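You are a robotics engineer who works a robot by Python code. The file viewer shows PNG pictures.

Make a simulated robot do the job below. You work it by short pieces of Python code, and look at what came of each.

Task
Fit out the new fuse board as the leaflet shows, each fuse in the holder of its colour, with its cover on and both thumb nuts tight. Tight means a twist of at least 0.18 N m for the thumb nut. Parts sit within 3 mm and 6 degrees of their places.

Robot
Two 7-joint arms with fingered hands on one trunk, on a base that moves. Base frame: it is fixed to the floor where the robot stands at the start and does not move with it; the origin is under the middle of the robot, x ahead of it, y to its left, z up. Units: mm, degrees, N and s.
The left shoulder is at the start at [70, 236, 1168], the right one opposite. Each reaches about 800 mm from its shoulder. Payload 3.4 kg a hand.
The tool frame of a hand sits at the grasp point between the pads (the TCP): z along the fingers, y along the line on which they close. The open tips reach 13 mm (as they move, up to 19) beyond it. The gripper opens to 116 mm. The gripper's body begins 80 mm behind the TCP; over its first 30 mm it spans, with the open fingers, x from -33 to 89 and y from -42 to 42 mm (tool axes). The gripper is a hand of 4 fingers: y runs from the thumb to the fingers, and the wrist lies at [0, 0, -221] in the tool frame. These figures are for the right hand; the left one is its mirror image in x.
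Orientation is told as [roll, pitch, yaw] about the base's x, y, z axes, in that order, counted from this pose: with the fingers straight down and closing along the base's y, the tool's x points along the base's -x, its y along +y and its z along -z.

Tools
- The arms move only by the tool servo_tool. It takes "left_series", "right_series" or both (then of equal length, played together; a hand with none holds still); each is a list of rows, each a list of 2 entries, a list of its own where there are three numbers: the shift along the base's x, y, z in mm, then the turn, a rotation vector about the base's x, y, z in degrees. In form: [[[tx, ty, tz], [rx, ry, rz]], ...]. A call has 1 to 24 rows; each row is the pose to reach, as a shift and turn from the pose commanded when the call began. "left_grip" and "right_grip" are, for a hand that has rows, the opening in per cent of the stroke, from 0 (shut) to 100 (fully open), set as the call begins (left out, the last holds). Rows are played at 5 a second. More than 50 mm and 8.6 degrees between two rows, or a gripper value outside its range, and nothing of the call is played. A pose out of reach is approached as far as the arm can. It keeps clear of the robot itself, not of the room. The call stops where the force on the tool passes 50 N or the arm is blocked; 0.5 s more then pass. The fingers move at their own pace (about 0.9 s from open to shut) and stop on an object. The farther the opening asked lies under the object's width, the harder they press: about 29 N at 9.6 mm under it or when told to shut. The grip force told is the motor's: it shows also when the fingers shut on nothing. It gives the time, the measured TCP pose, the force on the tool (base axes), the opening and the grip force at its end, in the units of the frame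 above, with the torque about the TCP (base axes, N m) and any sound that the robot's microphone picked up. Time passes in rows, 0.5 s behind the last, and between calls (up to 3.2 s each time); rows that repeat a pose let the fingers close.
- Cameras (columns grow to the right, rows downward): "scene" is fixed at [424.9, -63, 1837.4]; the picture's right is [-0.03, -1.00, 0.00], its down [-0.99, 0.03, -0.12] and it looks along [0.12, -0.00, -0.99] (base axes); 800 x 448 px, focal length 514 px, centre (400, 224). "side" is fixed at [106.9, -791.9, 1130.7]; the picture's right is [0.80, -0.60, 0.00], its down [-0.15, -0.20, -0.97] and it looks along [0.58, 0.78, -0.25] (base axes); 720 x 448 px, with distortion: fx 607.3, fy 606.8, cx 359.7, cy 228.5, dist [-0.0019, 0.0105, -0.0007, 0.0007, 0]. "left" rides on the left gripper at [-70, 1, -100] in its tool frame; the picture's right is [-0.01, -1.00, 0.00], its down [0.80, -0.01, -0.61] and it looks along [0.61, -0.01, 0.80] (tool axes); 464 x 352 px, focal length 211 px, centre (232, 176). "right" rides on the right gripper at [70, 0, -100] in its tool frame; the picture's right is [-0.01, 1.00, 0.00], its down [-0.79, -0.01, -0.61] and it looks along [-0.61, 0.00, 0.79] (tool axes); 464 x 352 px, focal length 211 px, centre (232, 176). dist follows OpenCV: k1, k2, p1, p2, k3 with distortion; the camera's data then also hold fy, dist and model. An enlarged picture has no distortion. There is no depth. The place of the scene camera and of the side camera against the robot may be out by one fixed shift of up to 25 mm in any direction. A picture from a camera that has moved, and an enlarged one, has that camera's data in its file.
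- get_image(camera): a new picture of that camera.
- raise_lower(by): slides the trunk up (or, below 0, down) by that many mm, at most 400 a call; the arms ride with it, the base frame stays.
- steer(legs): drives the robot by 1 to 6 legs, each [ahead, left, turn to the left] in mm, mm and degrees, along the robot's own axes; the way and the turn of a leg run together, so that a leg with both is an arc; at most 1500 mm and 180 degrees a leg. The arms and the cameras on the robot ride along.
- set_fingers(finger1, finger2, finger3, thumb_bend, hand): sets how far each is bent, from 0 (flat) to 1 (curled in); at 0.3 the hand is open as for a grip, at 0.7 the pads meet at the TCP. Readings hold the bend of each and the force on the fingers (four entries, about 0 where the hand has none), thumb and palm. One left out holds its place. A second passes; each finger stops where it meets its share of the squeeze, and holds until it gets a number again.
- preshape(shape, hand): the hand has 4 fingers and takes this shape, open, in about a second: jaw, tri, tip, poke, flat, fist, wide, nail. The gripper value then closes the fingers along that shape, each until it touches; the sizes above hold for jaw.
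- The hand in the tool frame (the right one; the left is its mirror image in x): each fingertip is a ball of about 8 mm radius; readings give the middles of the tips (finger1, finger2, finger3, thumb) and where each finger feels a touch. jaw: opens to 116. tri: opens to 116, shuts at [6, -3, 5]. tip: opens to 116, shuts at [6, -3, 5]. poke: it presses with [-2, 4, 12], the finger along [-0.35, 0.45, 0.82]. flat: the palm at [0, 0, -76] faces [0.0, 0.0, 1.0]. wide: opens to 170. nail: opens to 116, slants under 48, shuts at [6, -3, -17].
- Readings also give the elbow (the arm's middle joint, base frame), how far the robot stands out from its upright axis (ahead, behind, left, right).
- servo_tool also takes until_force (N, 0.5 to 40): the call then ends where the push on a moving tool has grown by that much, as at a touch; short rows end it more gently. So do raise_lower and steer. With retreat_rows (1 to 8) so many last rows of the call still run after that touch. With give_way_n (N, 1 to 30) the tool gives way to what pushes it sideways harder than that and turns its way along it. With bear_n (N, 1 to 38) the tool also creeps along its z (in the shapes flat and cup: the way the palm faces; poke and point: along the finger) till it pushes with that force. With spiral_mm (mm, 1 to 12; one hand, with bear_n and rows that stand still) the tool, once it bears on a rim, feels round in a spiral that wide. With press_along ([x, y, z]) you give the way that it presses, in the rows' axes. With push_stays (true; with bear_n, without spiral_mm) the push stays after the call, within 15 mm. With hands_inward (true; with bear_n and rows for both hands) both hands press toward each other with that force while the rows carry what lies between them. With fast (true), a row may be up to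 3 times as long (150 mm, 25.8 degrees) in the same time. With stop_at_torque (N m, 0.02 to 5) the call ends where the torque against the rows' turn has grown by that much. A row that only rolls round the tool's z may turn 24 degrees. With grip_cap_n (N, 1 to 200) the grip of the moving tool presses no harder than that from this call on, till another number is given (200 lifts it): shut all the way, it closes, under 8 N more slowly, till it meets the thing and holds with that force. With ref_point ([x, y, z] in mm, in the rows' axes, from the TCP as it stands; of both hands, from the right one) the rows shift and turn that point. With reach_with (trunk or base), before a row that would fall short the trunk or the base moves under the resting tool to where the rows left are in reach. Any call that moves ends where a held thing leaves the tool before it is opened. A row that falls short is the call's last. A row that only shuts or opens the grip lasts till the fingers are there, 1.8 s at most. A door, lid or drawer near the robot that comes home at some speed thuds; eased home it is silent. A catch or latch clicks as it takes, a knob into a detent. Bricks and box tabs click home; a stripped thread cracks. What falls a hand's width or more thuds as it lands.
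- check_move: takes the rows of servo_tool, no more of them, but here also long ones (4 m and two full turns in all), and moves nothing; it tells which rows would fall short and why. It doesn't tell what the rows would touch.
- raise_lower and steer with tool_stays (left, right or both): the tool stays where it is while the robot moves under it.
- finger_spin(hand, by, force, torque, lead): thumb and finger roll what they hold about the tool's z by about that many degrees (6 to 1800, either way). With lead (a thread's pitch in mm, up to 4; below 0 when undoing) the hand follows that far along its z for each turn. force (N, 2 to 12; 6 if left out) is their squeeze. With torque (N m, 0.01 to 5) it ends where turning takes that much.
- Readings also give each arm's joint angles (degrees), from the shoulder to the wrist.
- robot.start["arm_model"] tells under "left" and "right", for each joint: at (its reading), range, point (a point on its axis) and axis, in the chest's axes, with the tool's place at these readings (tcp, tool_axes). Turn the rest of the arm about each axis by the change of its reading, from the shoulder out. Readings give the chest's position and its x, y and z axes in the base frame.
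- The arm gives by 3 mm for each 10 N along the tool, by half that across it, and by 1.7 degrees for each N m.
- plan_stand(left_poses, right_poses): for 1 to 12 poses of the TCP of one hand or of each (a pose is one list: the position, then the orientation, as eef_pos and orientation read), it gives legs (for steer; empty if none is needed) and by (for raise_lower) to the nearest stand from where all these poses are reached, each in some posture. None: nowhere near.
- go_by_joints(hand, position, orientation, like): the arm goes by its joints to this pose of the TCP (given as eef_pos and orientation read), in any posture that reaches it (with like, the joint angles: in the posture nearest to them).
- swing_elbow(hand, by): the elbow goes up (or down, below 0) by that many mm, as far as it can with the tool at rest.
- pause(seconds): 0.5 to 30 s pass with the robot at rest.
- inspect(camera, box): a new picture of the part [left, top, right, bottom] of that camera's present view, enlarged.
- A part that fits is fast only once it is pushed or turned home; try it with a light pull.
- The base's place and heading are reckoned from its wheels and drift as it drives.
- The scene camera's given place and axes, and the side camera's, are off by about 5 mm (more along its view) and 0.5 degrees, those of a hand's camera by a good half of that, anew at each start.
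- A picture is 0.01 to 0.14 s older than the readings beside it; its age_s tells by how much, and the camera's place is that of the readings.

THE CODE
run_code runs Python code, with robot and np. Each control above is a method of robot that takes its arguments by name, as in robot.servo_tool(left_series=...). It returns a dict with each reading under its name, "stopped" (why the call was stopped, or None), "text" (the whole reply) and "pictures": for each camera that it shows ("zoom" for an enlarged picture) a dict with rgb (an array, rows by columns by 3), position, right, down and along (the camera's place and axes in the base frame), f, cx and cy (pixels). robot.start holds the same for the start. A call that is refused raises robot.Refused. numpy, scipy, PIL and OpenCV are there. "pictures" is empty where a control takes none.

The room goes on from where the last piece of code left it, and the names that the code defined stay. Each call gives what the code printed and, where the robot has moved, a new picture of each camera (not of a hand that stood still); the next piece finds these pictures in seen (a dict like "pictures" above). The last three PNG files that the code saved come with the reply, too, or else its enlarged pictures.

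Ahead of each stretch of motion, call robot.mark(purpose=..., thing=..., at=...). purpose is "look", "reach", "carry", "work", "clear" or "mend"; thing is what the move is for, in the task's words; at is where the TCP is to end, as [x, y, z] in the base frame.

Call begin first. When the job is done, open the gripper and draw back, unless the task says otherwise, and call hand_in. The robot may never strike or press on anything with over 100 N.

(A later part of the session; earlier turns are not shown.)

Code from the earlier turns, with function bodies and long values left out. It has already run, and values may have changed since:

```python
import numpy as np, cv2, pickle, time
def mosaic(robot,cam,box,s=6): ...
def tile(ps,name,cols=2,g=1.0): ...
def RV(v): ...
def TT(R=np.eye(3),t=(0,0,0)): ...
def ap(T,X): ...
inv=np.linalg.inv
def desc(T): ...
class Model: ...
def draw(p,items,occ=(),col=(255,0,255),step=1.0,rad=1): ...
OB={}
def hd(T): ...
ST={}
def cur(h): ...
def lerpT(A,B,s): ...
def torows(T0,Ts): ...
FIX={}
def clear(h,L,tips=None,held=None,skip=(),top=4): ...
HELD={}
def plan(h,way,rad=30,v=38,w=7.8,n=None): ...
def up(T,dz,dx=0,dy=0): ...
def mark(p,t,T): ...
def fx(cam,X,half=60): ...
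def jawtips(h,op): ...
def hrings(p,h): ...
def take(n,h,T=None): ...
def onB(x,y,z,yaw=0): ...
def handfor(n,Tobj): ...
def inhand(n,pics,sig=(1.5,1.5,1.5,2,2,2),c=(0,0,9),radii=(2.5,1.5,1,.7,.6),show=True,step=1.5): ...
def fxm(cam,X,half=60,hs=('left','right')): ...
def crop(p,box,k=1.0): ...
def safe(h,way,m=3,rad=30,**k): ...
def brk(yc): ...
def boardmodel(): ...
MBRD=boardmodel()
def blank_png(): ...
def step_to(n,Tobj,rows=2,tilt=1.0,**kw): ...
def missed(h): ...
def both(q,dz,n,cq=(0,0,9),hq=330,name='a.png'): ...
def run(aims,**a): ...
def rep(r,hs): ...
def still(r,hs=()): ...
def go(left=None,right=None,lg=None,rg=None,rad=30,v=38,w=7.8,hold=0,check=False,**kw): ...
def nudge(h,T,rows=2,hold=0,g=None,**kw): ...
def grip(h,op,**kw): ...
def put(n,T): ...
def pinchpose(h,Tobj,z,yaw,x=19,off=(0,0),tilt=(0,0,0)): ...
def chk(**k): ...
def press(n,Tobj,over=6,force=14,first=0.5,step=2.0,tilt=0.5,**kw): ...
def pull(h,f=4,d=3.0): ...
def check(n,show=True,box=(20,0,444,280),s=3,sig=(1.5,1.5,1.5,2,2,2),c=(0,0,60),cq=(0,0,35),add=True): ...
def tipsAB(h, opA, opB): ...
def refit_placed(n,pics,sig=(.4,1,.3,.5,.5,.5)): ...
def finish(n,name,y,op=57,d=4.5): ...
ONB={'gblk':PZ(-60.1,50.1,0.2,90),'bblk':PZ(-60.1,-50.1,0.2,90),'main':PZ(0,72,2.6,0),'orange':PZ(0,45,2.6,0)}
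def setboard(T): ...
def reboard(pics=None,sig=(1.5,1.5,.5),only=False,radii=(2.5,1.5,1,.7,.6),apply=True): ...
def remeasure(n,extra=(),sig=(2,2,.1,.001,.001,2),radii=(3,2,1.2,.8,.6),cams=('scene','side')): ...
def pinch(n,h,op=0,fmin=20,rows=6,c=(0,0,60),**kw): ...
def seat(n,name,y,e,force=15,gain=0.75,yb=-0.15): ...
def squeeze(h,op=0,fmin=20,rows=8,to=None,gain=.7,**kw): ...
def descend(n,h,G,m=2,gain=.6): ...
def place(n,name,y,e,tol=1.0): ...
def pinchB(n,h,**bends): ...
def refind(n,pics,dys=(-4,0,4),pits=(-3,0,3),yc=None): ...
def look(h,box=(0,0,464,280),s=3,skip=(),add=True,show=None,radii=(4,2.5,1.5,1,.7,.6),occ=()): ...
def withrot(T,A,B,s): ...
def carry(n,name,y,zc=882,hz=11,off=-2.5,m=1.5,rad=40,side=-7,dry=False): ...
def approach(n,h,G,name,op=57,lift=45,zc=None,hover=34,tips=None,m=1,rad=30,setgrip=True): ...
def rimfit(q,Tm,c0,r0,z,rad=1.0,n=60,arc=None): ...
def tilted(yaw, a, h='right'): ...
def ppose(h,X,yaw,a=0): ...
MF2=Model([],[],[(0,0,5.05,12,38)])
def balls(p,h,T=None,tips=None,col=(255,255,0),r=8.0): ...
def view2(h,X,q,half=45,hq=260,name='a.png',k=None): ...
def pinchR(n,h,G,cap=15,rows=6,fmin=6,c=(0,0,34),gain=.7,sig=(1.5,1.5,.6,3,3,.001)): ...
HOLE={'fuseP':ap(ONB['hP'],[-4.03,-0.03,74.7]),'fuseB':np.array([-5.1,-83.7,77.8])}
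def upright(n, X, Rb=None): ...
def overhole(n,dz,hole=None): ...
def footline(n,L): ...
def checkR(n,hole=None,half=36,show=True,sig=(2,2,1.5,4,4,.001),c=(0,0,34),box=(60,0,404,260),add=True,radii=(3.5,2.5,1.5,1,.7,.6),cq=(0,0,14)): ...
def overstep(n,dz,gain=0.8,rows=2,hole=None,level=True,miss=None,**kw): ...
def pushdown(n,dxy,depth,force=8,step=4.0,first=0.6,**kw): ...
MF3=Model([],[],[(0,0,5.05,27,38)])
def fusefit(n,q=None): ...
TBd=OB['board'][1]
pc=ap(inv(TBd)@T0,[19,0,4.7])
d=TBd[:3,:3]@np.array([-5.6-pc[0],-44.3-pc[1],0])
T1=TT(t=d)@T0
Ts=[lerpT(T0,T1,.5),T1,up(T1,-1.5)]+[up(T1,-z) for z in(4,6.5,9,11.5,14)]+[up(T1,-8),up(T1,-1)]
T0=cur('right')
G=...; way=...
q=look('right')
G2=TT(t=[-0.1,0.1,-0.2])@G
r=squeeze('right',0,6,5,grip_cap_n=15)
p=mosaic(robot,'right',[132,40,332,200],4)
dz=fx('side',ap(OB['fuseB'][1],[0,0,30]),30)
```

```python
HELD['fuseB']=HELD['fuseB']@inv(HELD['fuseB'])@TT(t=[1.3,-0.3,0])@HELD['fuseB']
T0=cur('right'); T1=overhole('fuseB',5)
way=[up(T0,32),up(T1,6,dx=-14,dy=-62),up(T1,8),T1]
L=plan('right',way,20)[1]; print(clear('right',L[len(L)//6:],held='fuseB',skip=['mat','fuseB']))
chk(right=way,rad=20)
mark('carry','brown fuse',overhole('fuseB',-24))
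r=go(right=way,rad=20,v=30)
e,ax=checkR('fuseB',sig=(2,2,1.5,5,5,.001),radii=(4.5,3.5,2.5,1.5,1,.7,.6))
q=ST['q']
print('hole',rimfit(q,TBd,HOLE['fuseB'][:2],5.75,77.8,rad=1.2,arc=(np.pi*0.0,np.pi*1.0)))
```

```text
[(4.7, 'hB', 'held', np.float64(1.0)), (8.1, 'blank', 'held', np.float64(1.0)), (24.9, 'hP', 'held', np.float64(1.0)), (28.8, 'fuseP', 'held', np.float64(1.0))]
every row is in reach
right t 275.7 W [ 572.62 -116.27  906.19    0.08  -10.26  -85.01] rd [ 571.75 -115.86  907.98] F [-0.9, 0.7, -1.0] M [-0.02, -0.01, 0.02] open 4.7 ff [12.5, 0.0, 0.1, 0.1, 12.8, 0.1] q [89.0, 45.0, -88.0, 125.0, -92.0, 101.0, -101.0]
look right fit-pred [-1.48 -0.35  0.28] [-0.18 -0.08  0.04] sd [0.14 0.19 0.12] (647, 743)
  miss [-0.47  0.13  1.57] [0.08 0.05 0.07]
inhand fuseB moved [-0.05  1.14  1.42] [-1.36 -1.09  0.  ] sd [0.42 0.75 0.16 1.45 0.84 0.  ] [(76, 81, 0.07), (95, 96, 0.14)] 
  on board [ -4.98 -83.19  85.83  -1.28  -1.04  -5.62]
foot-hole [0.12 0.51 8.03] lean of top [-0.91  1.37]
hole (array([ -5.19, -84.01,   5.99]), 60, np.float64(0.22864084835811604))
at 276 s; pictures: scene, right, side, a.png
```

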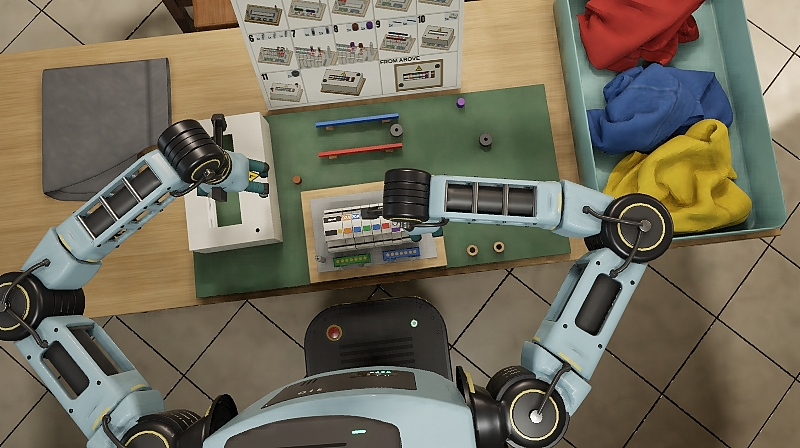

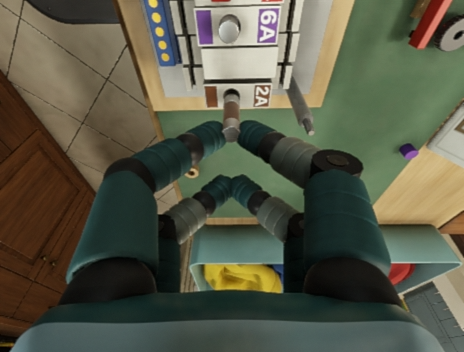

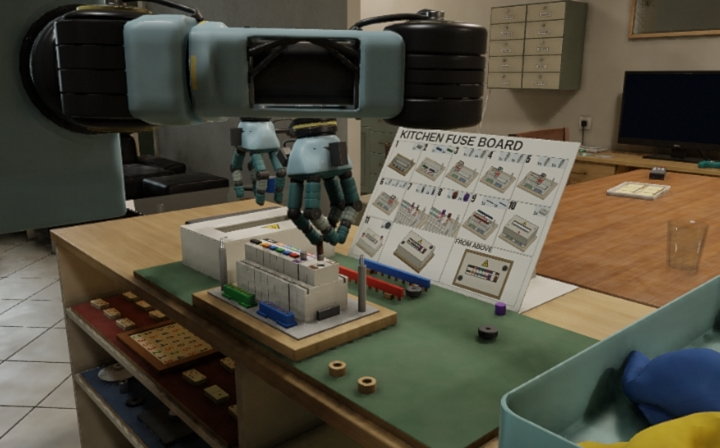

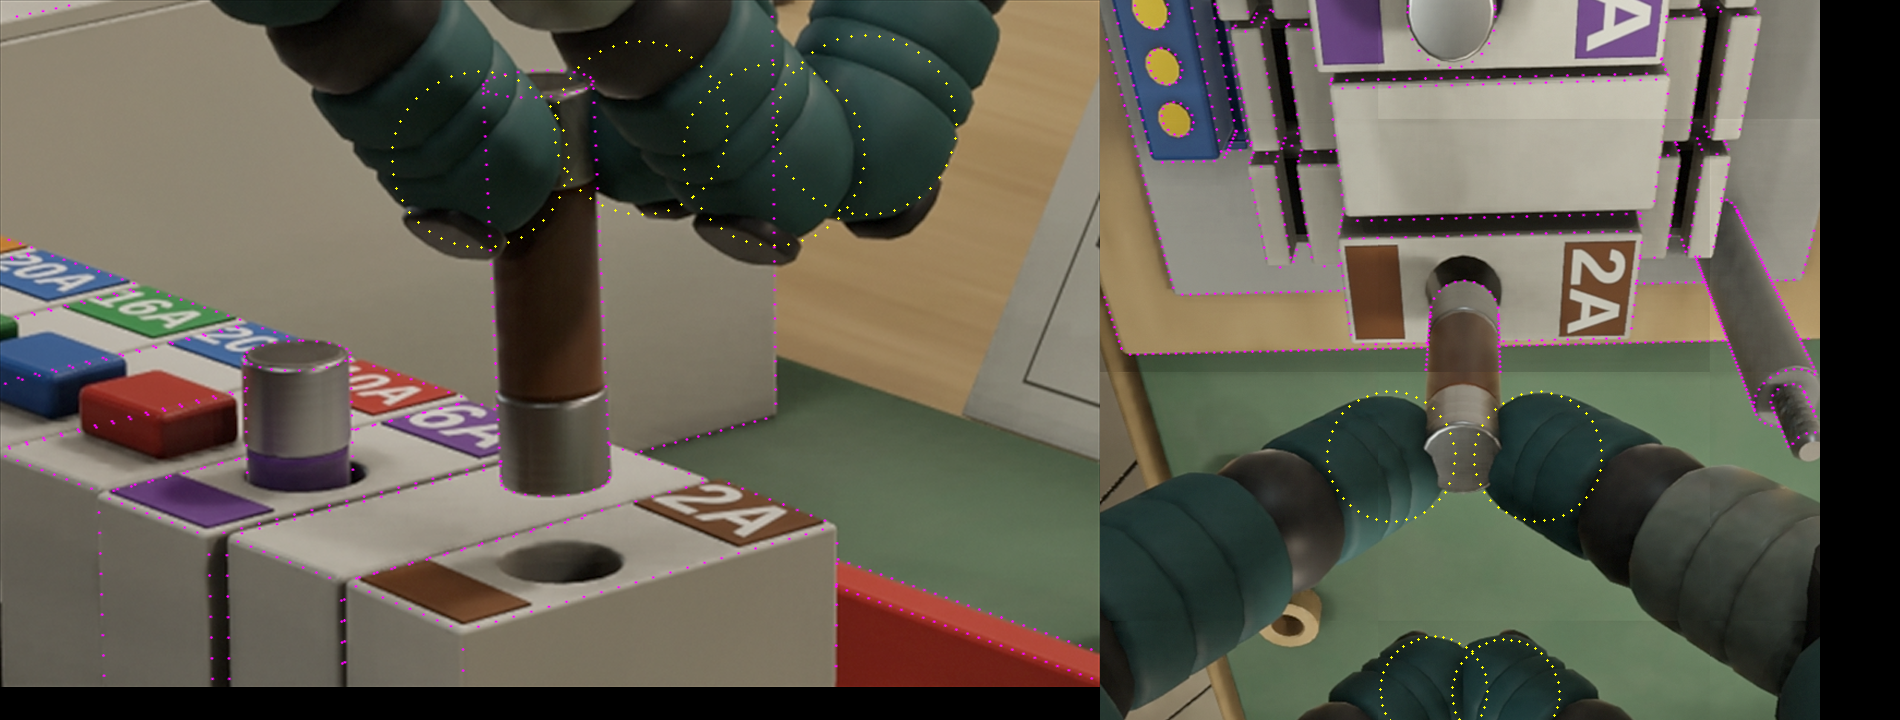

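```python
HOLE['fuseB']=np.array([-5.15,-83.85,77.8])
miss=cur('right')[:3,3]-ST['aim'][:3,3]
X=ap(TBd,HOLE['fuseB']+[0,0,2.3])+miss*[.3,.3,0]
axh=TBd[:3,:3]@np.array([-0.012,-0.012,1]); axh/=np.linalg.norm(axh)
r=nudge('right',handfor('fuseB',upright('fuseB',X,axh)),2)
e,ax=checkR('fuseB',sig=(1,1,1,2,2,.001))
```

```text
right t 276.7 W [ 572.22 -118.21  901.3    -0.21   -8.12  -84.87] rd [ 572.15 -118.27  901.88] F [0.1, -1.2, 0.0] M [0.03, -0.01, 0.0] open 4.7 ff [12.7, 0.0, 0.0, 0.0, 12.7, 0.0] q [88.0, 47.0, -88.0, 126.0, -93.0, 99.0, -102.0]
look right fit-pred [-0.29 -0.47  0.21] [ 0.08 -0.02  0.07] sd [0.17 0.17 0.12] (621, 730)
  miss [-0.57 -1.24 -0.9 ] [0.01 0.16 0.07]
inhand fuseB moved [-0.11  0.31 -1.07] [-0.46  0.08 -0.  ] sd [0.29 0.5  0.17 1.06 0.62 0.  ] [(72, 86, 0.22), (72, 99, 0.13)] 
  on board [ -6.27 -84.9   78.14   0.31  -0.37  -5.54]
foot-hole [-1.12 -1.05  0.34] lean of top [-0.4  -0.27]
at 277 s; pictures: scene, right, side, a.png
```

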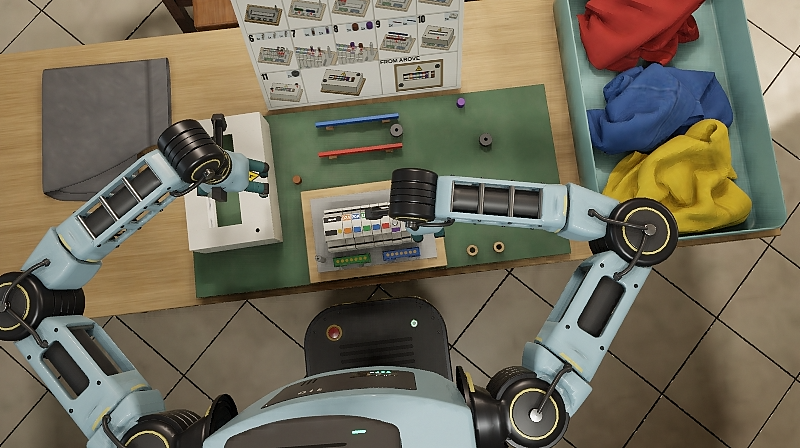

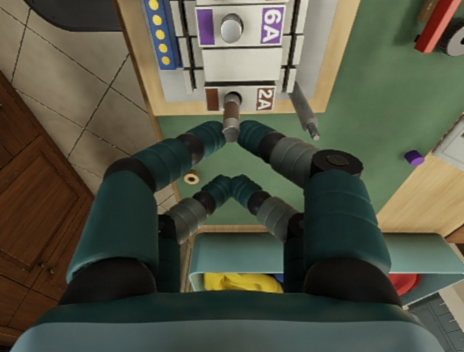

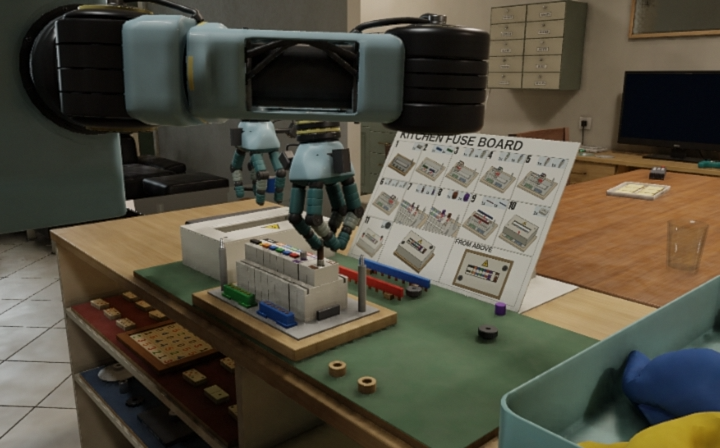

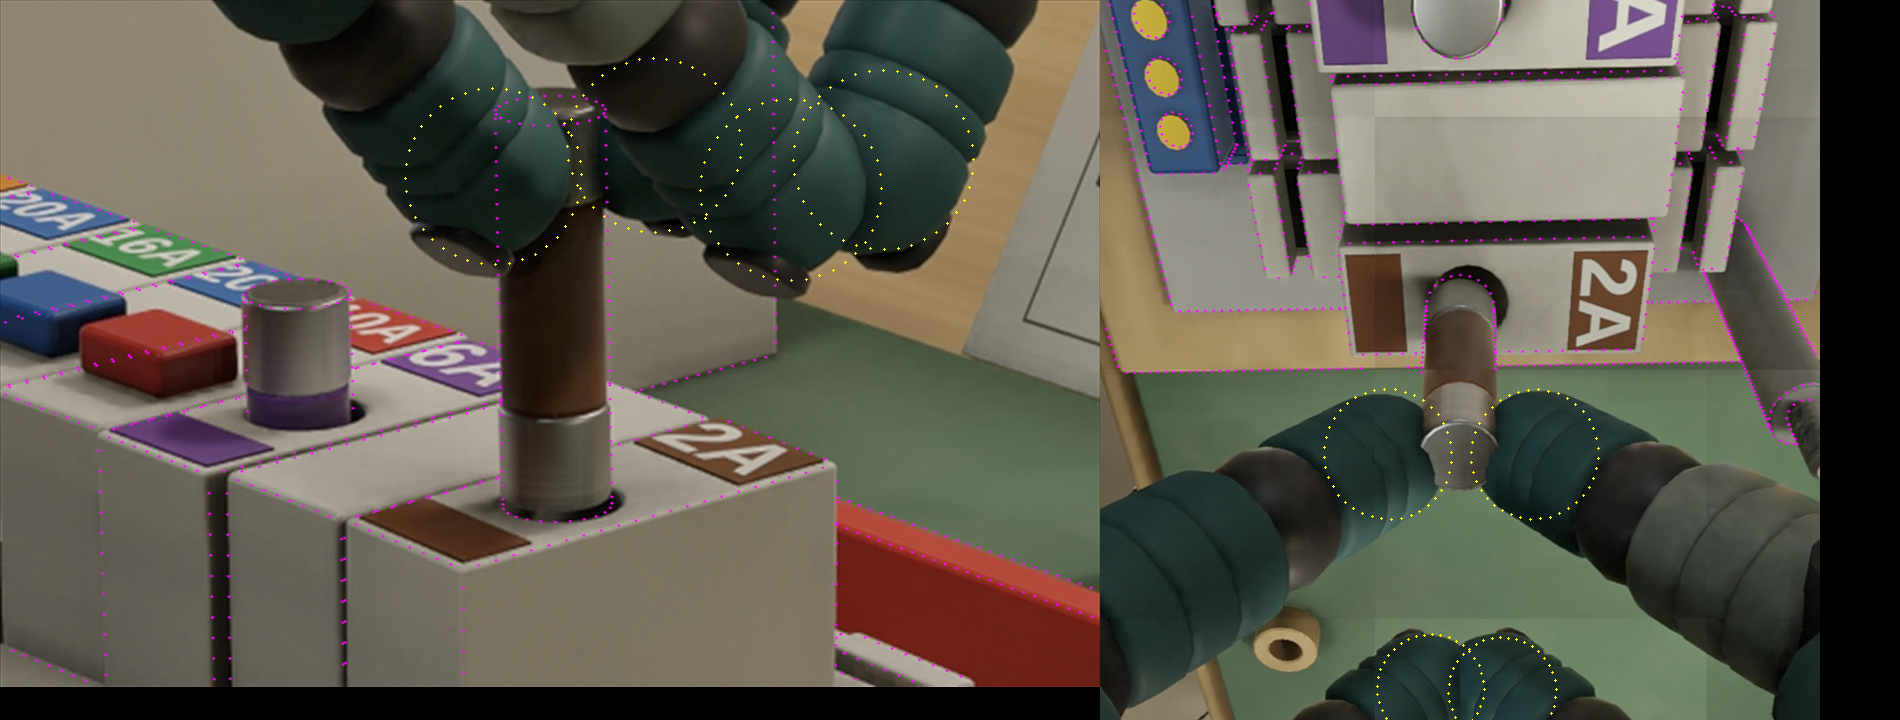

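```python
HELD['fuseB']=inv(cur('right'))@TT(t=[0,0.35,1.0])@OB['fuseB'][1]
T0=cur('right'); T1=TT(t=TBd[:3,:3]@[0.8,0.5,0])@T0
Ts=[T1,up(T1,-1.5)]+[up(T1,-z,dx=0.006*z,dy=0.015*z) for z in (5,9,13,17,21,24,26.5)]
mark('work','brown fuse',Ts[-1])
r=run({'right':Ts[-1]},right_series=torows(T0,Ts),until_force=5)
q=look('right',box=(60,0,404,260),s=4,add=False); OB['fuseB'][1]=cur('right')@HELD['fuseB']
print(desc(inv(TBd)@OB['fuseB'][1]), ap(inv(TBd)@cur('right'),ST['right_tips']))
view2('right',ap(OB['fuseB'][1],[0,0,30]),q,half=30,hq=330)
```

```text
right t 279.4 W [ 574.65 -117.63  875.46   -0.29   -8.07  -84.82] rd [ 571.25 -116.47  876.58] F [0.1, -0.6, 2.0] M [0.02, 0.0, 0.0] open 4.7 ff [14.7, 0.0, 0.0, 0.0, 14.0, 0.0] q [85.0, 47.0, -91.0, 125.0, -97.0, 96.0, -102.0]
   >> stopped in row 9 (right hand): the force on the tool changed by as much as was asked; the commanded pose now lies on the row's line, as far along as the tool got
look right fit-pred [-1.   -0.82  0.26] [0.08 0.01 0.03] sd [0.15 0.18 0.11] (553, 641)
[ -4.09 -83.69  54.49   0.41  -0.44  -5.55] [[   5.2   -87.42   87.11]
 [   1.29 -124.38   94.04]
 [  -9.41 -124.29   93.29]
 [ -13.2   -86.81   87.44]]
at 279 s; pictures: scene, right, side, a.png
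```

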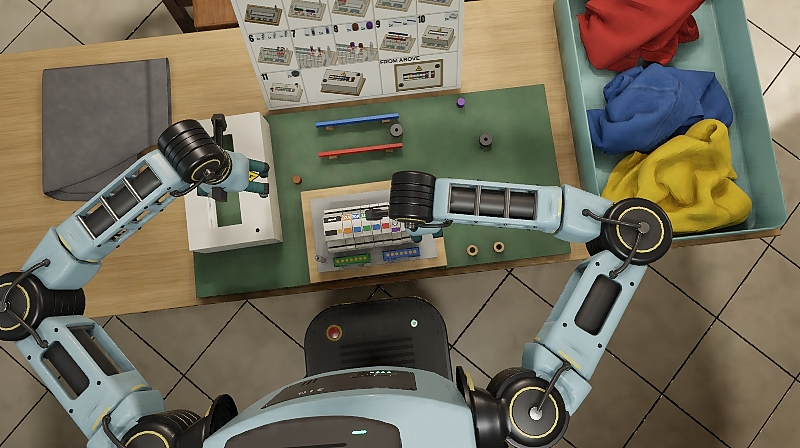

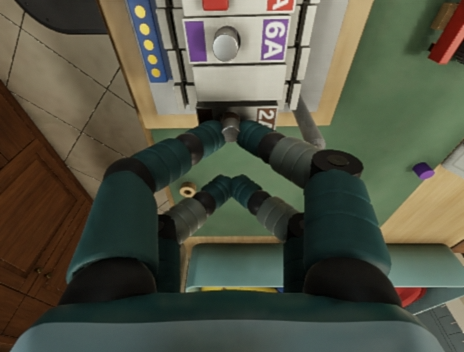

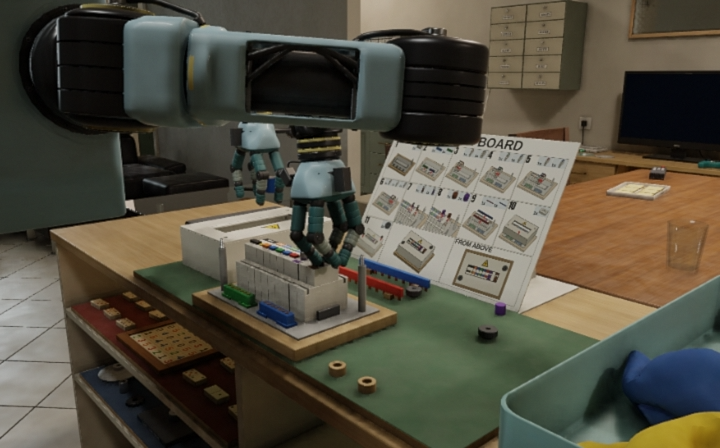

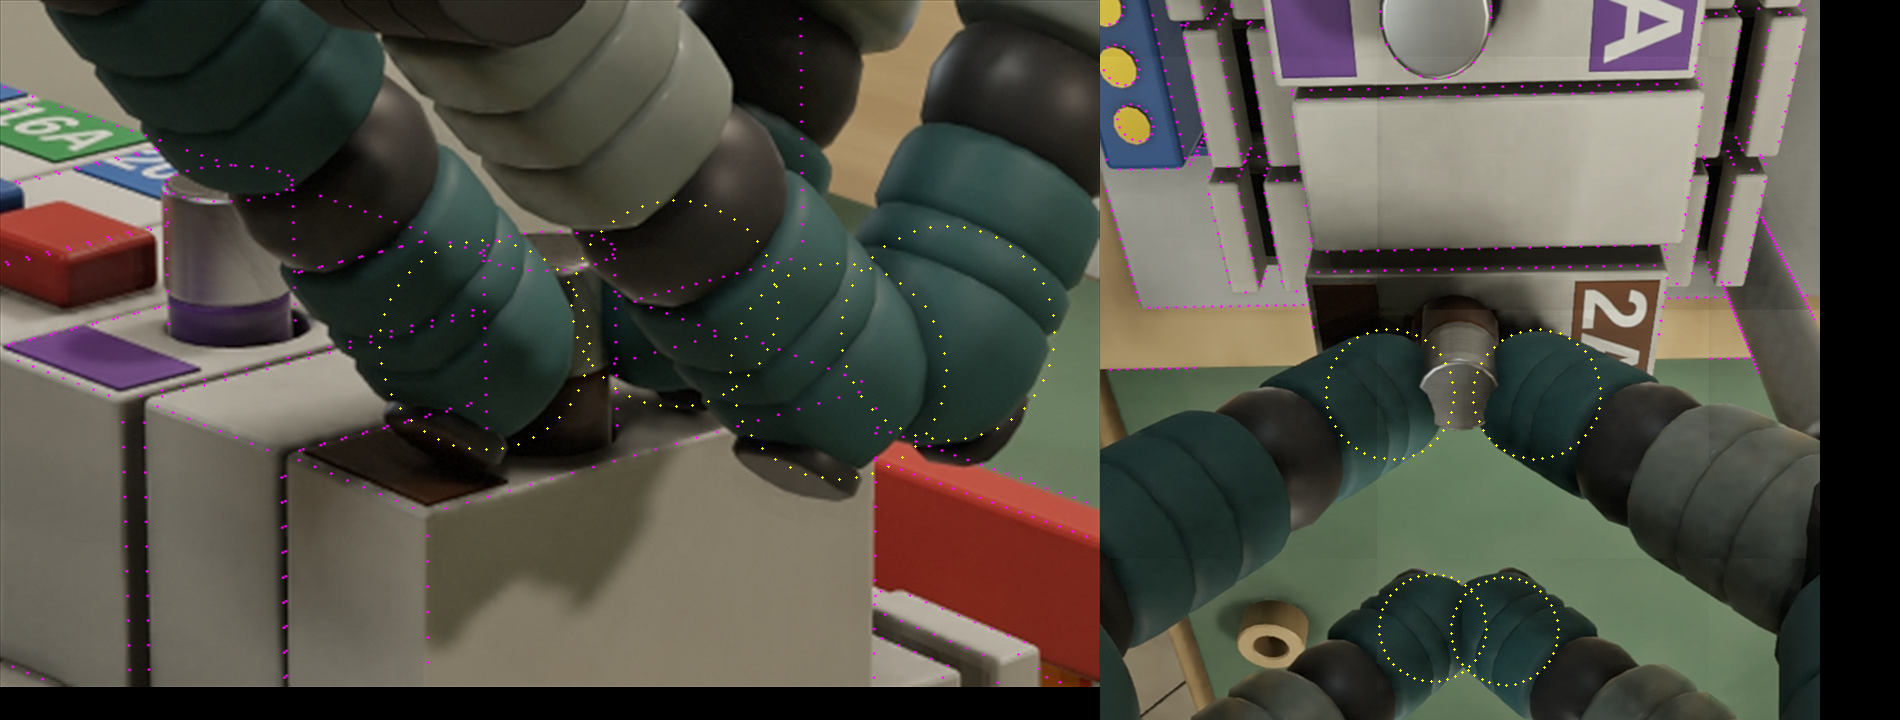

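```python
for k,v in FIX.items(): print(k, v[0].boxes if hasattr(v[0],'boxes') else v[0], np.round(desc(v[1]),1))
its=[tuple(OB['capP'])]+[tuple(v) for v in FIX.values()]
X=ap(OB['capP'][1],[0,0,8])
a=fx('scene',X,70); b=fx('side',X,70)
tile([draw(a,its,step=2),draw(b,its,step=2)],'a.png',g=.8)
X=ap(OB['capB'][1],[0,0,8])
a=fx('scene',X,70); tile([draw(a,[tuple(OB['capB']),tuple(OB['cover'])],step=2),fx('side',ap(OB['capP'][1],[0,0,8]),22)],'b.png',g=.7)
```

```text
leaflet [(array([0., 0., 0.]), array([  3., 421., 298.]))] [ 870.6 -212.7  756.     0.    29.6    5. ]
basket [(array([   0., -380.,    0.]), array([700.,   0.,  75.]))] [ 505.  -438.   755.     0.     0.     3.5]
mat [(array([    0., -1000.,   -50.]), array([ 700., 1000.,    0.]))] [456.   0. 758.   0.   0.   5.]
at 279 s; pictures: a.png, b.png
```

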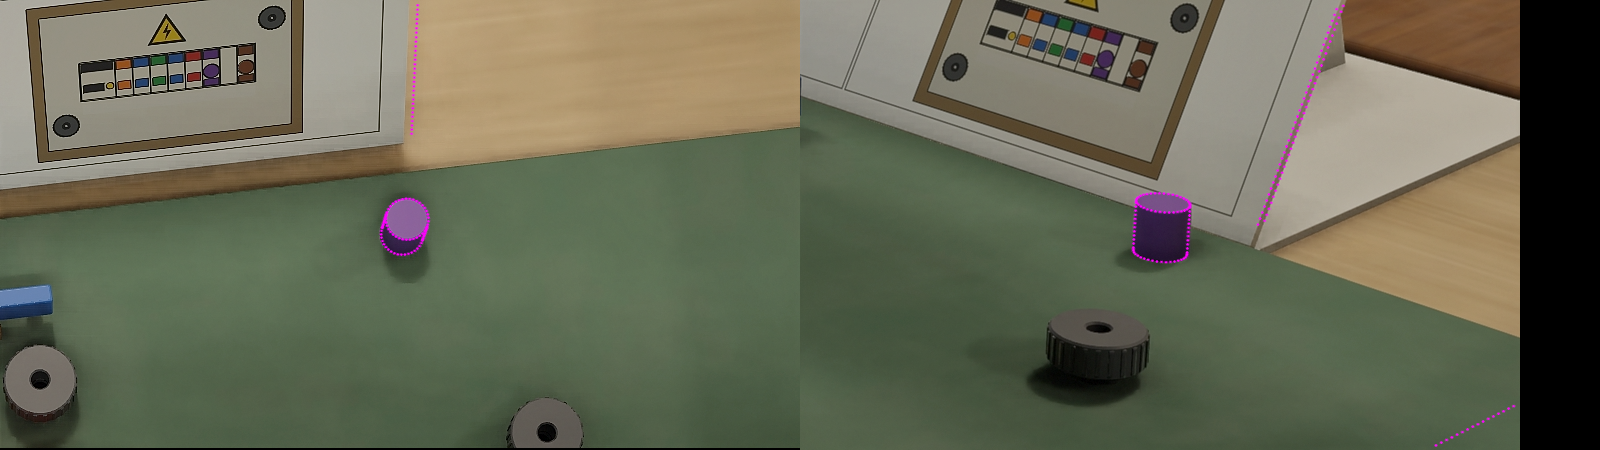

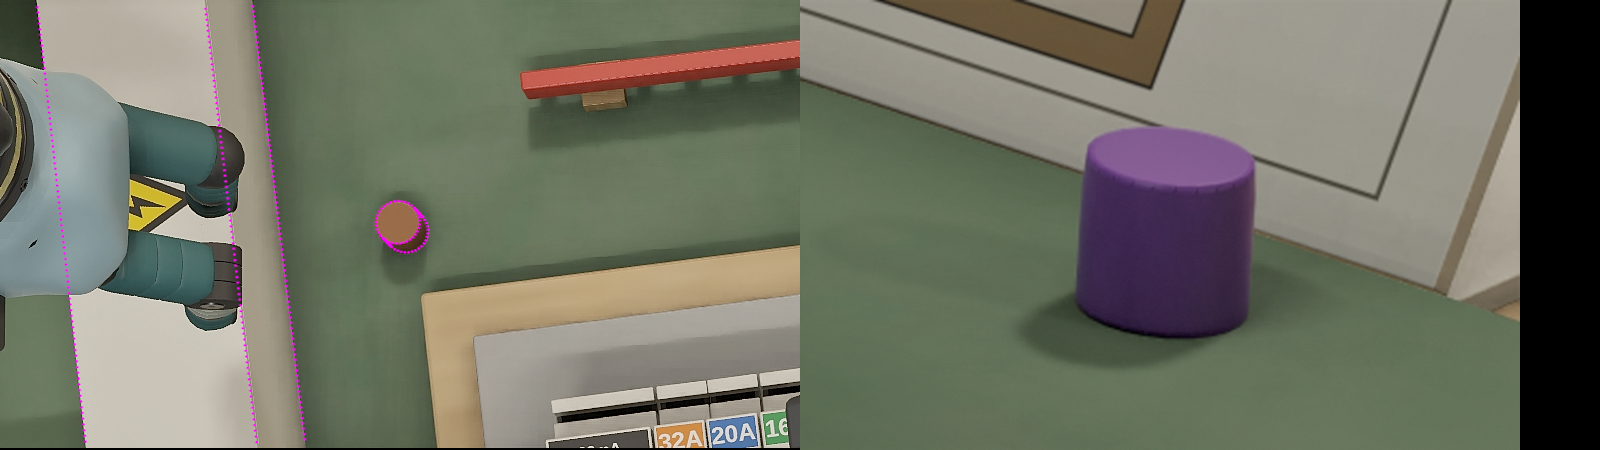

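```python
FIX['leaflet']=[FIX['leaflet'][0],TT(t=[-4,0,0])@FIX['leaflet'][1]]
put('fuseB',TT(TBd[:3,:3],ap(TBd,HOLE['fuseB']+[0,0,-26.2]))); ONB['fuseB']=inv(TBd)@OB['fuseB'][1]
OB['fuseP'][0]=OB['fuseB'][0]=MF3
tg=[Model([((-15.3,y-6.7,77),(-4.3,y+6.7,82.2)) for y in(-27,-9,9,27,45)]),TBd]
try:
    FIX['toggles']=tg; clear('right',[cur('right')])
except Exception as ex: print('tg',ex); print(FIX['leaflet'][0].boxes)
T0=cur('right'); HOLE['capP']=np.array([-5.4,-45.2,77.7]); HOLE['capB']=HOLE['fuseB'].copy()
for yaw,a in[(275,0),(275,20),(300,20),(320,20),(335,20),(345,20),(320,12),(331,0),(250,0),(230,0),(200,0),(185,0)]:
    G=ppose('right',ap(OB['capP'][1],[0,0,12.3]),yaw,a)
    c=clear('right',[up(G,20),G],tips=jawtips('right',28),skip=['capP','mat'])[0]
    t=go(right=[up(T0,30),up(G,100,dx=-40),G],check=True,v=200,w=30)
    Gb=ppose('right',ap(TBd,HOLE['capP']+[0,0,12.3]),yaw,a)
    c2=clear('right',[Gb],tips=jawtips('right',26),skip=['fuseP','hP','blank','hB','red'])[:2]; c3=clear('right',[Gb],tips=tipsAB('right',10,-6),skip=['fuseP','hP','blank','hB','red'])[:2]
    print(yaw,a,c[:3],t[:60],'| board',[x[:3] for x in c2],[x[:3] for x in c3])
```

```text
275 0 (4.7, 'leaflet', 'f1') every row is in reach | board [(7.2, 'fuseB', 'f2'), (9.7, 'toggles', 'f4')] [(-7.4, 'fuseB', 'f2'), (6.2, 'toggles', 'f4')]
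275 20 (3.4, 'leaflet', 'f1') every row is in reach | board [(9.7, 'toggles', 'f4'), (12.6, 'fuseB', 'f2')] [(5.6, 'fuseB', 'f2'), (6.2, 'toggles', 'f4')]
300 20 (5.0, 'leaflet', 'f2') every row is in reach | board [(5.6, 'fuseB', 'f3'), (11.9, 'toggles', 'f1')] [(6.7, 'fuseB', 'f3'), (6.7, 'toggles', 'f1')]
320 20 (-1.2, 'leaflet', 'f2') right hand would fall short: row 3, 4 (row 3: joint 7 at its | board [(6.4, 'fuseB', 'f3'), (8.0, 'toggles', 'f1')] [(3.7, 'toggles', 'f1'), (14.2, 'blue2', 'f1')]
335 20 (-2.3, 'leaflet', 'f2') right hand would fall short: row 3, 4, 5 (row 3: joint 7 at  | board [(4.5, 'toggles', 'f1'), (7.8, 'blue2', 'f1')] [(1.7, 'toggles', 'f1'), (12.6, 'blue2', 'f1')]
345 20 (-1.5, 'leaflet', 'f2') right hand would fall short: row 3, 4, 5 (row 3: joint 7 at  | board [(2.1, 'toggles', 'f1'), (6.8, 'blue2', 'f1')] [(0.7, 'toggles', 'f1'), (11.8, 'blue2', 'f1')]
320 12 (-4.1, 'leaflet', 'f2') right hand would fall short: row 3, 4 (row 3: joint 7 at its | board [(2.4, 'fuseB', 'f3'), (8.0, 'toggles', 'f1')] [(3.7, 'toggles', 'f1'), (11.6, 'fuseB', 'f3')]
331 0 (-9.7, 'leaflet', 'f2') right hand would fall short: row 3, 4, 5 (row 3: joint 7 at  | board [(5.3, 'fuseB', 'f3'), (5.5, 'toggles', 'f1')] [(2.2, 'toggles', 'f1'), (13.0, 'blue2', 'f1')]
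250 0 (10.3, 'leaflet', 'f1') every row is in reach | board [(-7.4, 'fuseB', 'f2'), (4.3, 'toggles', 'f4')] [(-2.0, 'fuseB', 'f2'), (2.1, 'toggles', 'f4')]
230 0 (15.3, 'leaflet', 'f1') every row is in reach | board [(-0.0, 'fuseB', 'f2'), (1.3, 'toggles', 'f4')] [(0.3, 'toggles', 'f4'), (8.5, 'fuseB', 'f2')]
200 0 (13.9, 'leaflet', 'body') every row is in reach | board [(0.0, 'toggles', 'f4'), (4.4, 'fuseB', 'f1')] [(0.0, 'toggles', 'f4'), (9.4, 'fuseB', 'f1')]
185 0 (16.6, 'leaflet', 'body') every row is in reach | board [(0.0, 'toggles', 'f4'), (2.9, 'fuseB', 'f1')] [(0.0, 'toggles', 'f4'), (8.4, 'fuseB', 'f1')]
at 279 s; pictures: scene, side
```

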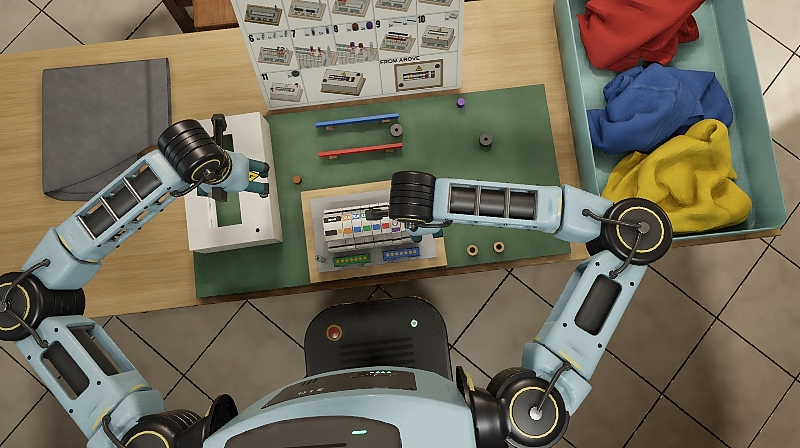

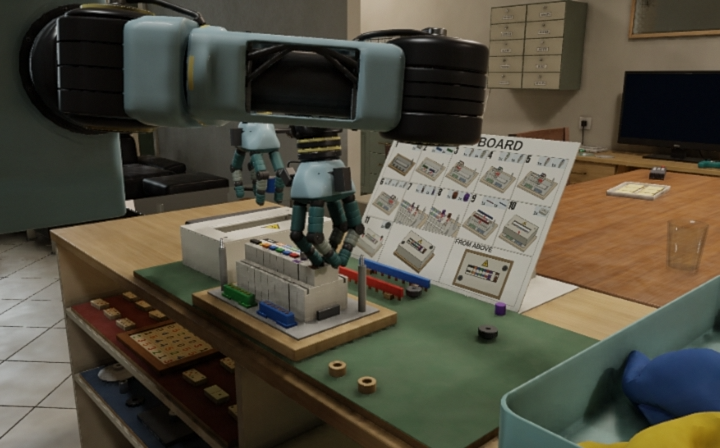

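```python
for yaw,a in[(268,20),(260,20),(252,20),(245,20)]:
    G=ppose('right',ap(OB['capP'][1],[0,0,12.3]),yaw,a)
    c=clear('right',[up(G,20),G],tips=jawtips('right',28),skip=['capP','mat'])[0]
    t=go(right=[up(T0,30),up(G,100,dx=-40),G],check=True)
    print(yaw,a,c[:3],t[:150])
TL=cur('left'); print(hd(TL))
for yaw,a in[(95,0),(80,0),(65,0),(50,0),(95,8)]:
    GL=ppose('left',ap(OB['capB'][1],[0,0,12.3]),yaw,a)
    c=clear('left',[up(GL,80),up(GL,40),up(GL,20),GL],tips=jawtips('left',30),skip=['capB','mat'])[:3]
    t=go(left=[up(GL,TL[2,3]-GL[2,3]),GL],check=True)
    Gb=ppose('left',ap(TBd,HOLE['capB']+[0,0,12.3]),yaw,a)
    c2=clear('left',[Gb],tips=jawtips('left',26),skip=['fuseB','hP','blank','hB','red'])[:2]
    print(yaw,a,[x[:3] for x in c],t[:100],'|',[x[:3] for x in c2],ap(GL,jawtips('left',16)).round())
```

```text
268 20 (2.2, 'leaflet', 'f1') every row is in reach
260 20 (1.6, 'leaflet', 'f1') every row is in reach
252 20 (1.8, 'leaflet', 'f1') right hand would fall short: row 12 (row 12: the arm is stretched; short by 11.0 mm and 0.0 degrees; the last pose is in reach with the trunk moved by
245 20 (2.9, 'leaflet', 'f1') right hand would fall short: row 11, 12 (row 11: the arm is stretched; short by 13.0 mm and 0.0 degrees; the last pose is in reach with the trunk move
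[640. 220. 905.   0.   0.   0.]
95 0 [(-7.6, 'board', 'f2'), (7.9, 'rbar', 'f3'), (19.1, 'cover', 'body')] every row is in reach | [(24.7, 'board', 'f3'), (30.9, 'fuseP', 'f1')] [[660. 143. 770.]
 [663. 105. 770.]
 [695. 107. 770.]
 [692. 145. 770.]]
80 0 [(-12.0, 'board', 'f2'), (11.4, 'rbar', 'f3'), (19.1, 'cover', 'body')] every row is in reach | [(25.7, 'fuseP', 'f1'), (25.9, 'board', 'f4')] [[660. 147. 770.]
 [653. 109. 770.]
 [685. 104. 770.]
 [692. 141. 770.]]
65 0 [(-14.9, 'board', 'f2'), (10.9, 'cover', 'f1'), (21.8, 'rbar', 'f3')] every row is in reach | [(20.3, 'fuseP', 'f1'), (26.0, 'board', 'f4')] [[661. 151. 770.]
 [645. 116. 770.]
 [674. 103. 770.]
 [690. 137. 770.]]
50 0 [(-12.2, 'board', 'f2'), (1.4, 'cover', 'f1'), (22.2, 'rbar', 'f4')] every row is in reach | [(14.5, 'fuseP', 'f1'), (27.8, 'toggles', 'f1')] [[664. 154. 770.]
 [639. 125. 770.]
 [664. 105. 770.]
 [688. 134. 770.]]
95 8 [(-4.7, 'board', 'f2'), (8.5, 'cover', 'body'), (11.6, 'rbar', 'f3')] every row is in reach | [(26.8, 'board', 'f3'), (30.8, 'fuseP', 'f1')] [[660. 143. 770.]
 [663. 105. 776.]
 [695. 108. 776.]
 [692. 145. 770.]]
at 279 s; pictures: scene, side
```

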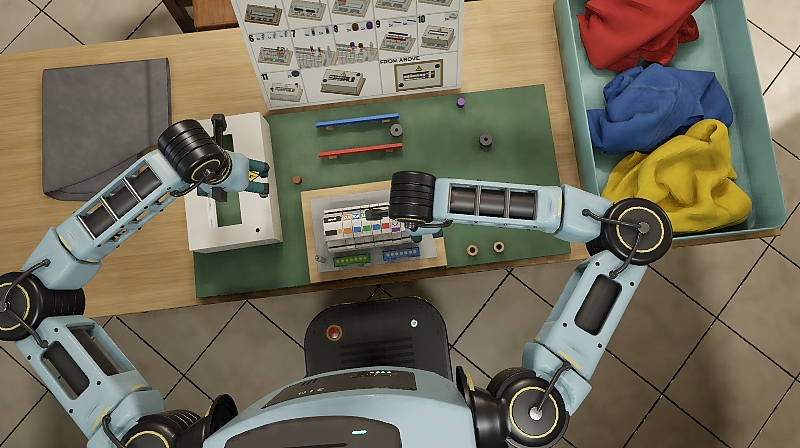

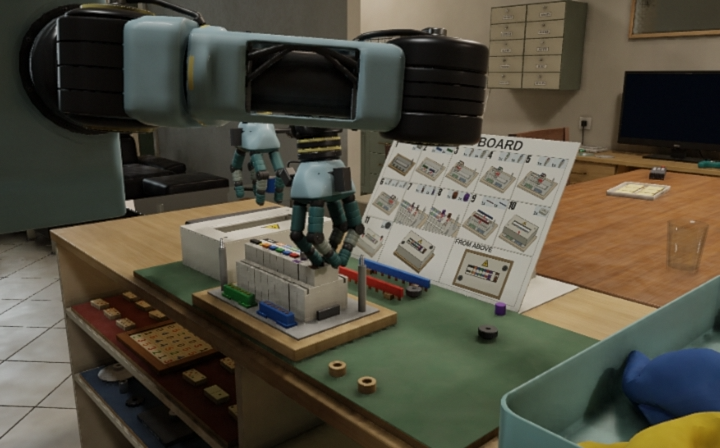

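```python
for a in(0,10,20):
  for yaw in(-120,-105,-90,-75,-60,-45,105,115,125,135):
    GL=ppose('left',ap(OB['capB'][1],[0,0,12.3]),yaw,a)
    c=clear('left',[up(GL,80),up(GL,40),up(GL,20),GL],tips=jawtips('left',28),skip=['capB','mat'])[:2]
    if c[0][0]>2:
        t=go(left=[up(GL,TL[2,3]-GL[2,3]),GL],check=True)
        print(yaw,a,[x[:3] for x in c],t[:100])
for yaw in(283,290):
  for lean in(0,4):
    R=RV([0,-lean,0])@tilted(yaw,20); G=TT(R,ap(OB['capP'][1],[0,0,12.3])-R@[19,0,4.7])
    print(yaw,lean,clear('right',[up(G,20),G],tips=jawtips('right',27),skip=['capP','mat'])[0][:3],go(right=[up(T0,30),up(G,100,dx=-40),G],check=True)[:80],ap(G,jawtips('right',16))[:,2])
```

```text
283 0 (5.8, 'leaflet', 'f1') every row is in reach [770.46 783.46 783.46 770.46]
283 4 (9.6, 'leaflet', 'f1') every row is in reach [771.55 785.07 782.9  769.37]
290 0 (6.6, 'leaflet', 'f2') every row is in reach [770.46 783.46 783.46 770.46]
290 4 (10.4, 'leaflet', 'f1') every row is in reach [771.51 785.32 783.23 769.41]
at 279 s; pictures: scene, side
```

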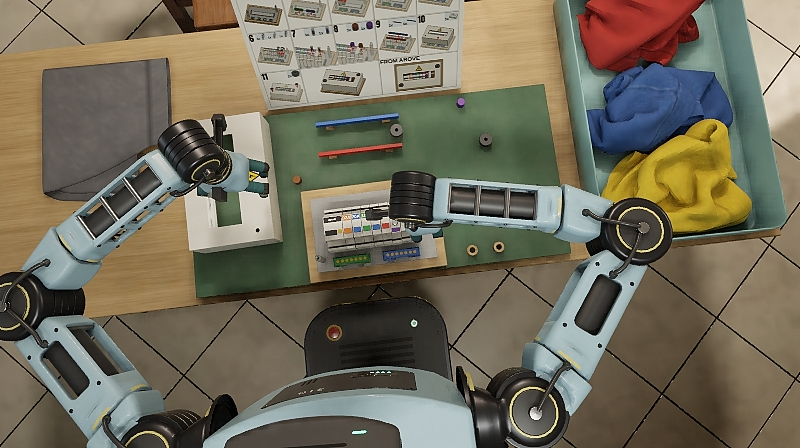

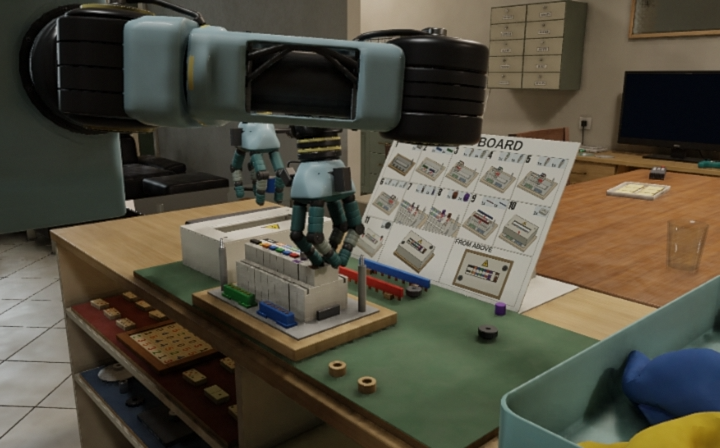

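```python
print(ap(TBd,[[b[1][0],b[1][1],b[1][2]] for b in MBRD.boxes[:2]]),MBRD.boxes[:2])
for a in(0,8,14):
  for yaw in(100,108,116,124,132):
    GL=ppose('left',ap(OB['capB'][1],[0,0,12.3]),yaw,a)
    c=clear('left',[up(GL,80),up(GL,40),up(GL,20),GL],tips=jawtips('left',26),skip=['capB','mat'])[:3]
    print(yaw,a,[x[:3] for x in c])
for a in(0,10,20,30):
  for yaw in(-115,-100,-85,-70,-55):
    GL=ppose('left',ap(OB['capB'][1],[0,0,12.3]),yaw,a)
    c=clear('left',[up(GL,80),up(GL,40),up(GL,20),GL],tips=jawtips('left',26),skip=['capB','mat'])[:3]
    print(yaw,a,[x[:3] for x in c])
```

```text
[[648.15 135.2  777.34]
 [631.04 115.41 781.34]] [(array([ -95., -140.,  -23.]), array([ 95., 140.,  -4.])), (array([ -76. , -122. ,   -3.8]), array([ 76., 122.,   0.]))]
100 0 [(-3.5, 'board', 'f1'), (9.5, 'rbar', 'f3'), (19.1, 'cover', 'body')]
108 0 [(-5.0, 'board', 'f1'), (12.7, 'rbar', 'f3'), (19.1, 'cover', 'body')]
116 0 [(-4.1, 'board', 'f1'), (16.8, 'rbar', 'f3'), (19.1, 'cover', 'body')]
124 0 [(-2.9, 'board', 'f1'), (14.5, 'cover', 'f4'), (20.7, 'rbar', 'f3')]
132 0 [(-1.4, 'board', 'f1'), (9.0, 'cover', 'f4'), (25.7, 'rbar', 'f3')]
100 8 [(-2.7, 'board', 'f1'), (8.5, 'cover', 'body'), (12.8, 'rbar', 'f3')]
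108 8 [(-4.9, 'board', 'f1'), (8.5, 'cover', 'body'), (14.7, 'rbar', 'f3')]
116 8 [(-4.4, 'board', 'f1'), (8.5, 'cover', 'body'), (17.4, 'rbar', 'f3')]
124 8 [(-3.5, 'board', 'f1'), (8.5, 'cover', 'body'), (21.1, 'rbar', 'f3')]
132 8 [(-2.2, 'board', 'f1'), (4.3, 'cover', 'f4'), (26.0, 'rbar', 'f3')]
100 14 [(-2.0, 'board', 'f1'), (-0.3, 'cover', 'body'), (15.1, 'rbar', 'f3')]
108 14 [(-4.7, 'board', 'f1'), (-0.3, 'cover', 'body'), (16.1, 'rbar', 'f3')]
116 14 [(-4.7, 'board', 'f1'), (-0.3, 'cover', 'body'), (18.1, 'rbar', 'f3')]
124 14 [(-4.0, 'board', 'f1'), (-0.3, 'cover', 'body'), (21.8, 'rbar', 'f3')]
132 14 [(-2.9, 'board', 'f1'), (-0.3, 'cover', 'body'), (26.7, 'rbar', 'f3')]
-115 0 [(-10.9, 'cover', 'f3'), (11.4, 'board', 'f4'), (27.4, 'rbar', 'f1')]
-100 0 [(-12.1, 'cover', 'f3'), (4.9, 'board', 'f4'), (34.8, 'rbar', 'f1')]
-85 0 [(-3.6, 'cover', 'f3'), (-1.7, 'board', 'f4'), (43.3, 'rbar', 'f1')]
-70 0 [(-11.9, 'cover', 'f2'), (-4.8, 'board', 'f4'), (48.2, 'main', 'f4')]
-55 0 [(-10.9, 'cover', 'f2'), (-2.8, 'board', 'f4'), (43.7, 'main', 'f4')]
-115 10 [(-11.9, 'cover', 'f3'), (10.2, 'board', 'f4'), (24.2, 'rbar', 'f1')]
-100 10 [(-6.4, 'cover', 'f3'), (3.5, 'board', 'f4'), (30.6, 'rbar', 'f1')]
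-85 10 [(-2.9, 'board', 'f4'), (0.8, 'cover', 'f3'), (39.2, 'rbar', 'f1')]
-70 10 [(-4.5, 'board', 'f4'), (-4.3, 'cover', 'f2'), (44.4, 'main', 'f4')]
-55 10 [(-12.0, 'cover', 'f2'), (-2.2, 'board', 'f4'), (43.1, 'main', 'f4')]
-115 20 [(-6.7, 'cover', 'f3'), (8.5, 'board', 'f4'), (17.0, 'main', 'body')]
-100 20 [(-1.4, 'cover', 'f3'), (1.6, 'board', 'f4'), (25.5, 'rbar', 'f1')]
-85 20 [(-4.4, 'board', 'f4'), (2.5, 'cover', 'f3'), (34.1, 'rbar', 'f1')]
-70 20 [(-4.4, 'board', 'f4'), (-0.8, 'cover', 'f2'), (41.3, 'main', 'f4')]
-55 20 [(-5.1, 'cover', 'f2'), (-1.7, 'board', 'f4'), (43.4, 'main', 'f4')]
-115 30 [(-0.2, 'cover', 'f3'), (6.7, 'board', 'f4'), (12.8, 'main', 'body')]
-100 30 [(-0.4, 'board', 'f4'), (1.3, 'cover', 'f3'), (19.9, 'rbar', 'f1')]
-85 30 [(-5.8, 'board', 'f4'), (5.3, 'cover', 'f3'), (27.9, 'rbar', 'f1')]
-70 30 [(-4.8, 'board', 'f4'), (2.0, 'cover', 'f2'), (26.7, 'rbar', 'body')]
-55 30 [(-1.3, 'board', 'f4'), (-0.1, 'cover', 'f2'), (26.7, 'rbar', 'body')]
at 279 s; pictures: none, as the robot has not moved
```

```python
for yaw,a in[(80,10),(82,10),(78,11),(80,8)]:
    GL=ppose('left',ap(OB['capB'][1],[0,0,12.3]),yaw,a)
    print(yaw,a,[x[:3] for x in clear('left',[up(GL,80),up(GL,40),up(GL,20),GL],tips=tipsAB('left',26,-6),skip=['capB','mat'])[:4]])
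T0=cur('right')
mark('clear','brown fuse',up(T0,18))
Ts=[up(T0,1),up(T0,1.5),up(T0,8),up(T0,18)]
r=run({'right':Ts[-1]},right_series=torows(T0,Ts),right_grip=27/1.16)
q=look('right',box=(60,0,404,260),s=4,add=False,skip=['fuseB']); fusefit('fuseB',q); fusefit('fuseP',q)
for n_ in('fuseP','fuseB'): ONB[n_]=inv(TBd)@OB[n_][1]
view2('right',ap(OB['fuseB'][1],[0,0,30]),q,half=30,hq=330)
```

```text
80 10 [(2.2, 'board', 'f2'), (5.7, 'cover', 'body'), (25.5, 'rbar', 'f3'), (43.9, 'main', 'f2')]
82 10 [(3.2, 'board', 'f2'), (5.7, 'cover', 'body'), (24.9, 'rbar', 'f3'), (43.5, 'main', 'f2')]
78 11 [(1.9, 'board', 'f2'), (4.2, 'cover', 'body'), (26.7, 'rbar', 'f3'), (45.0, 'main', 'f2')]
80 8 [(1.4, 'board', 'f2'), (8.5, 'cover', 'body'), (24.6, 'rbar', 'f3'), (42.6, 'main', 'f2')]
right t 280.8 W [ 573.65 -118.45  893.73   -0.29   -8.    -84.79] rd [ 573.15 -117.67  893.68] F [0.3, -0.2, 0.9] M [-0.01, -0.01, 0.04] open 26.1 ff [0.0, 0.0, 0.0, 0.1, 0.0, 0.1] q [87.0, 47.0, -89.0, 125.0, -94.0, 98.0, -102.0]
look right fit-pred [-0.66 -0.35  0.69] [-0.24 -0.09  0.05] sd [0.16 0.2  0.12] (579, 692)
fuseB top on board [ -4.85 -84.73  89.78] [ -4.65 -84.32  51.78   0.62  -0.3   -0.  ] [0.07 0.12 0.13 0.78 0.65 0.  ] [(85, 109, 0.12), (118, 131, 0.1)]
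fuseP top on board [ -5.71 -44.69  88.32] [ -5.73 -44.76  50.32  -0.12   0.03  -0.  ] [0.08 0.08 0.13 0.69 0.68 0.  ] [(71, 90, 0.12), (88, 129, 0.08)]
at 281 s; pictures: scene, right, side, a.png
```

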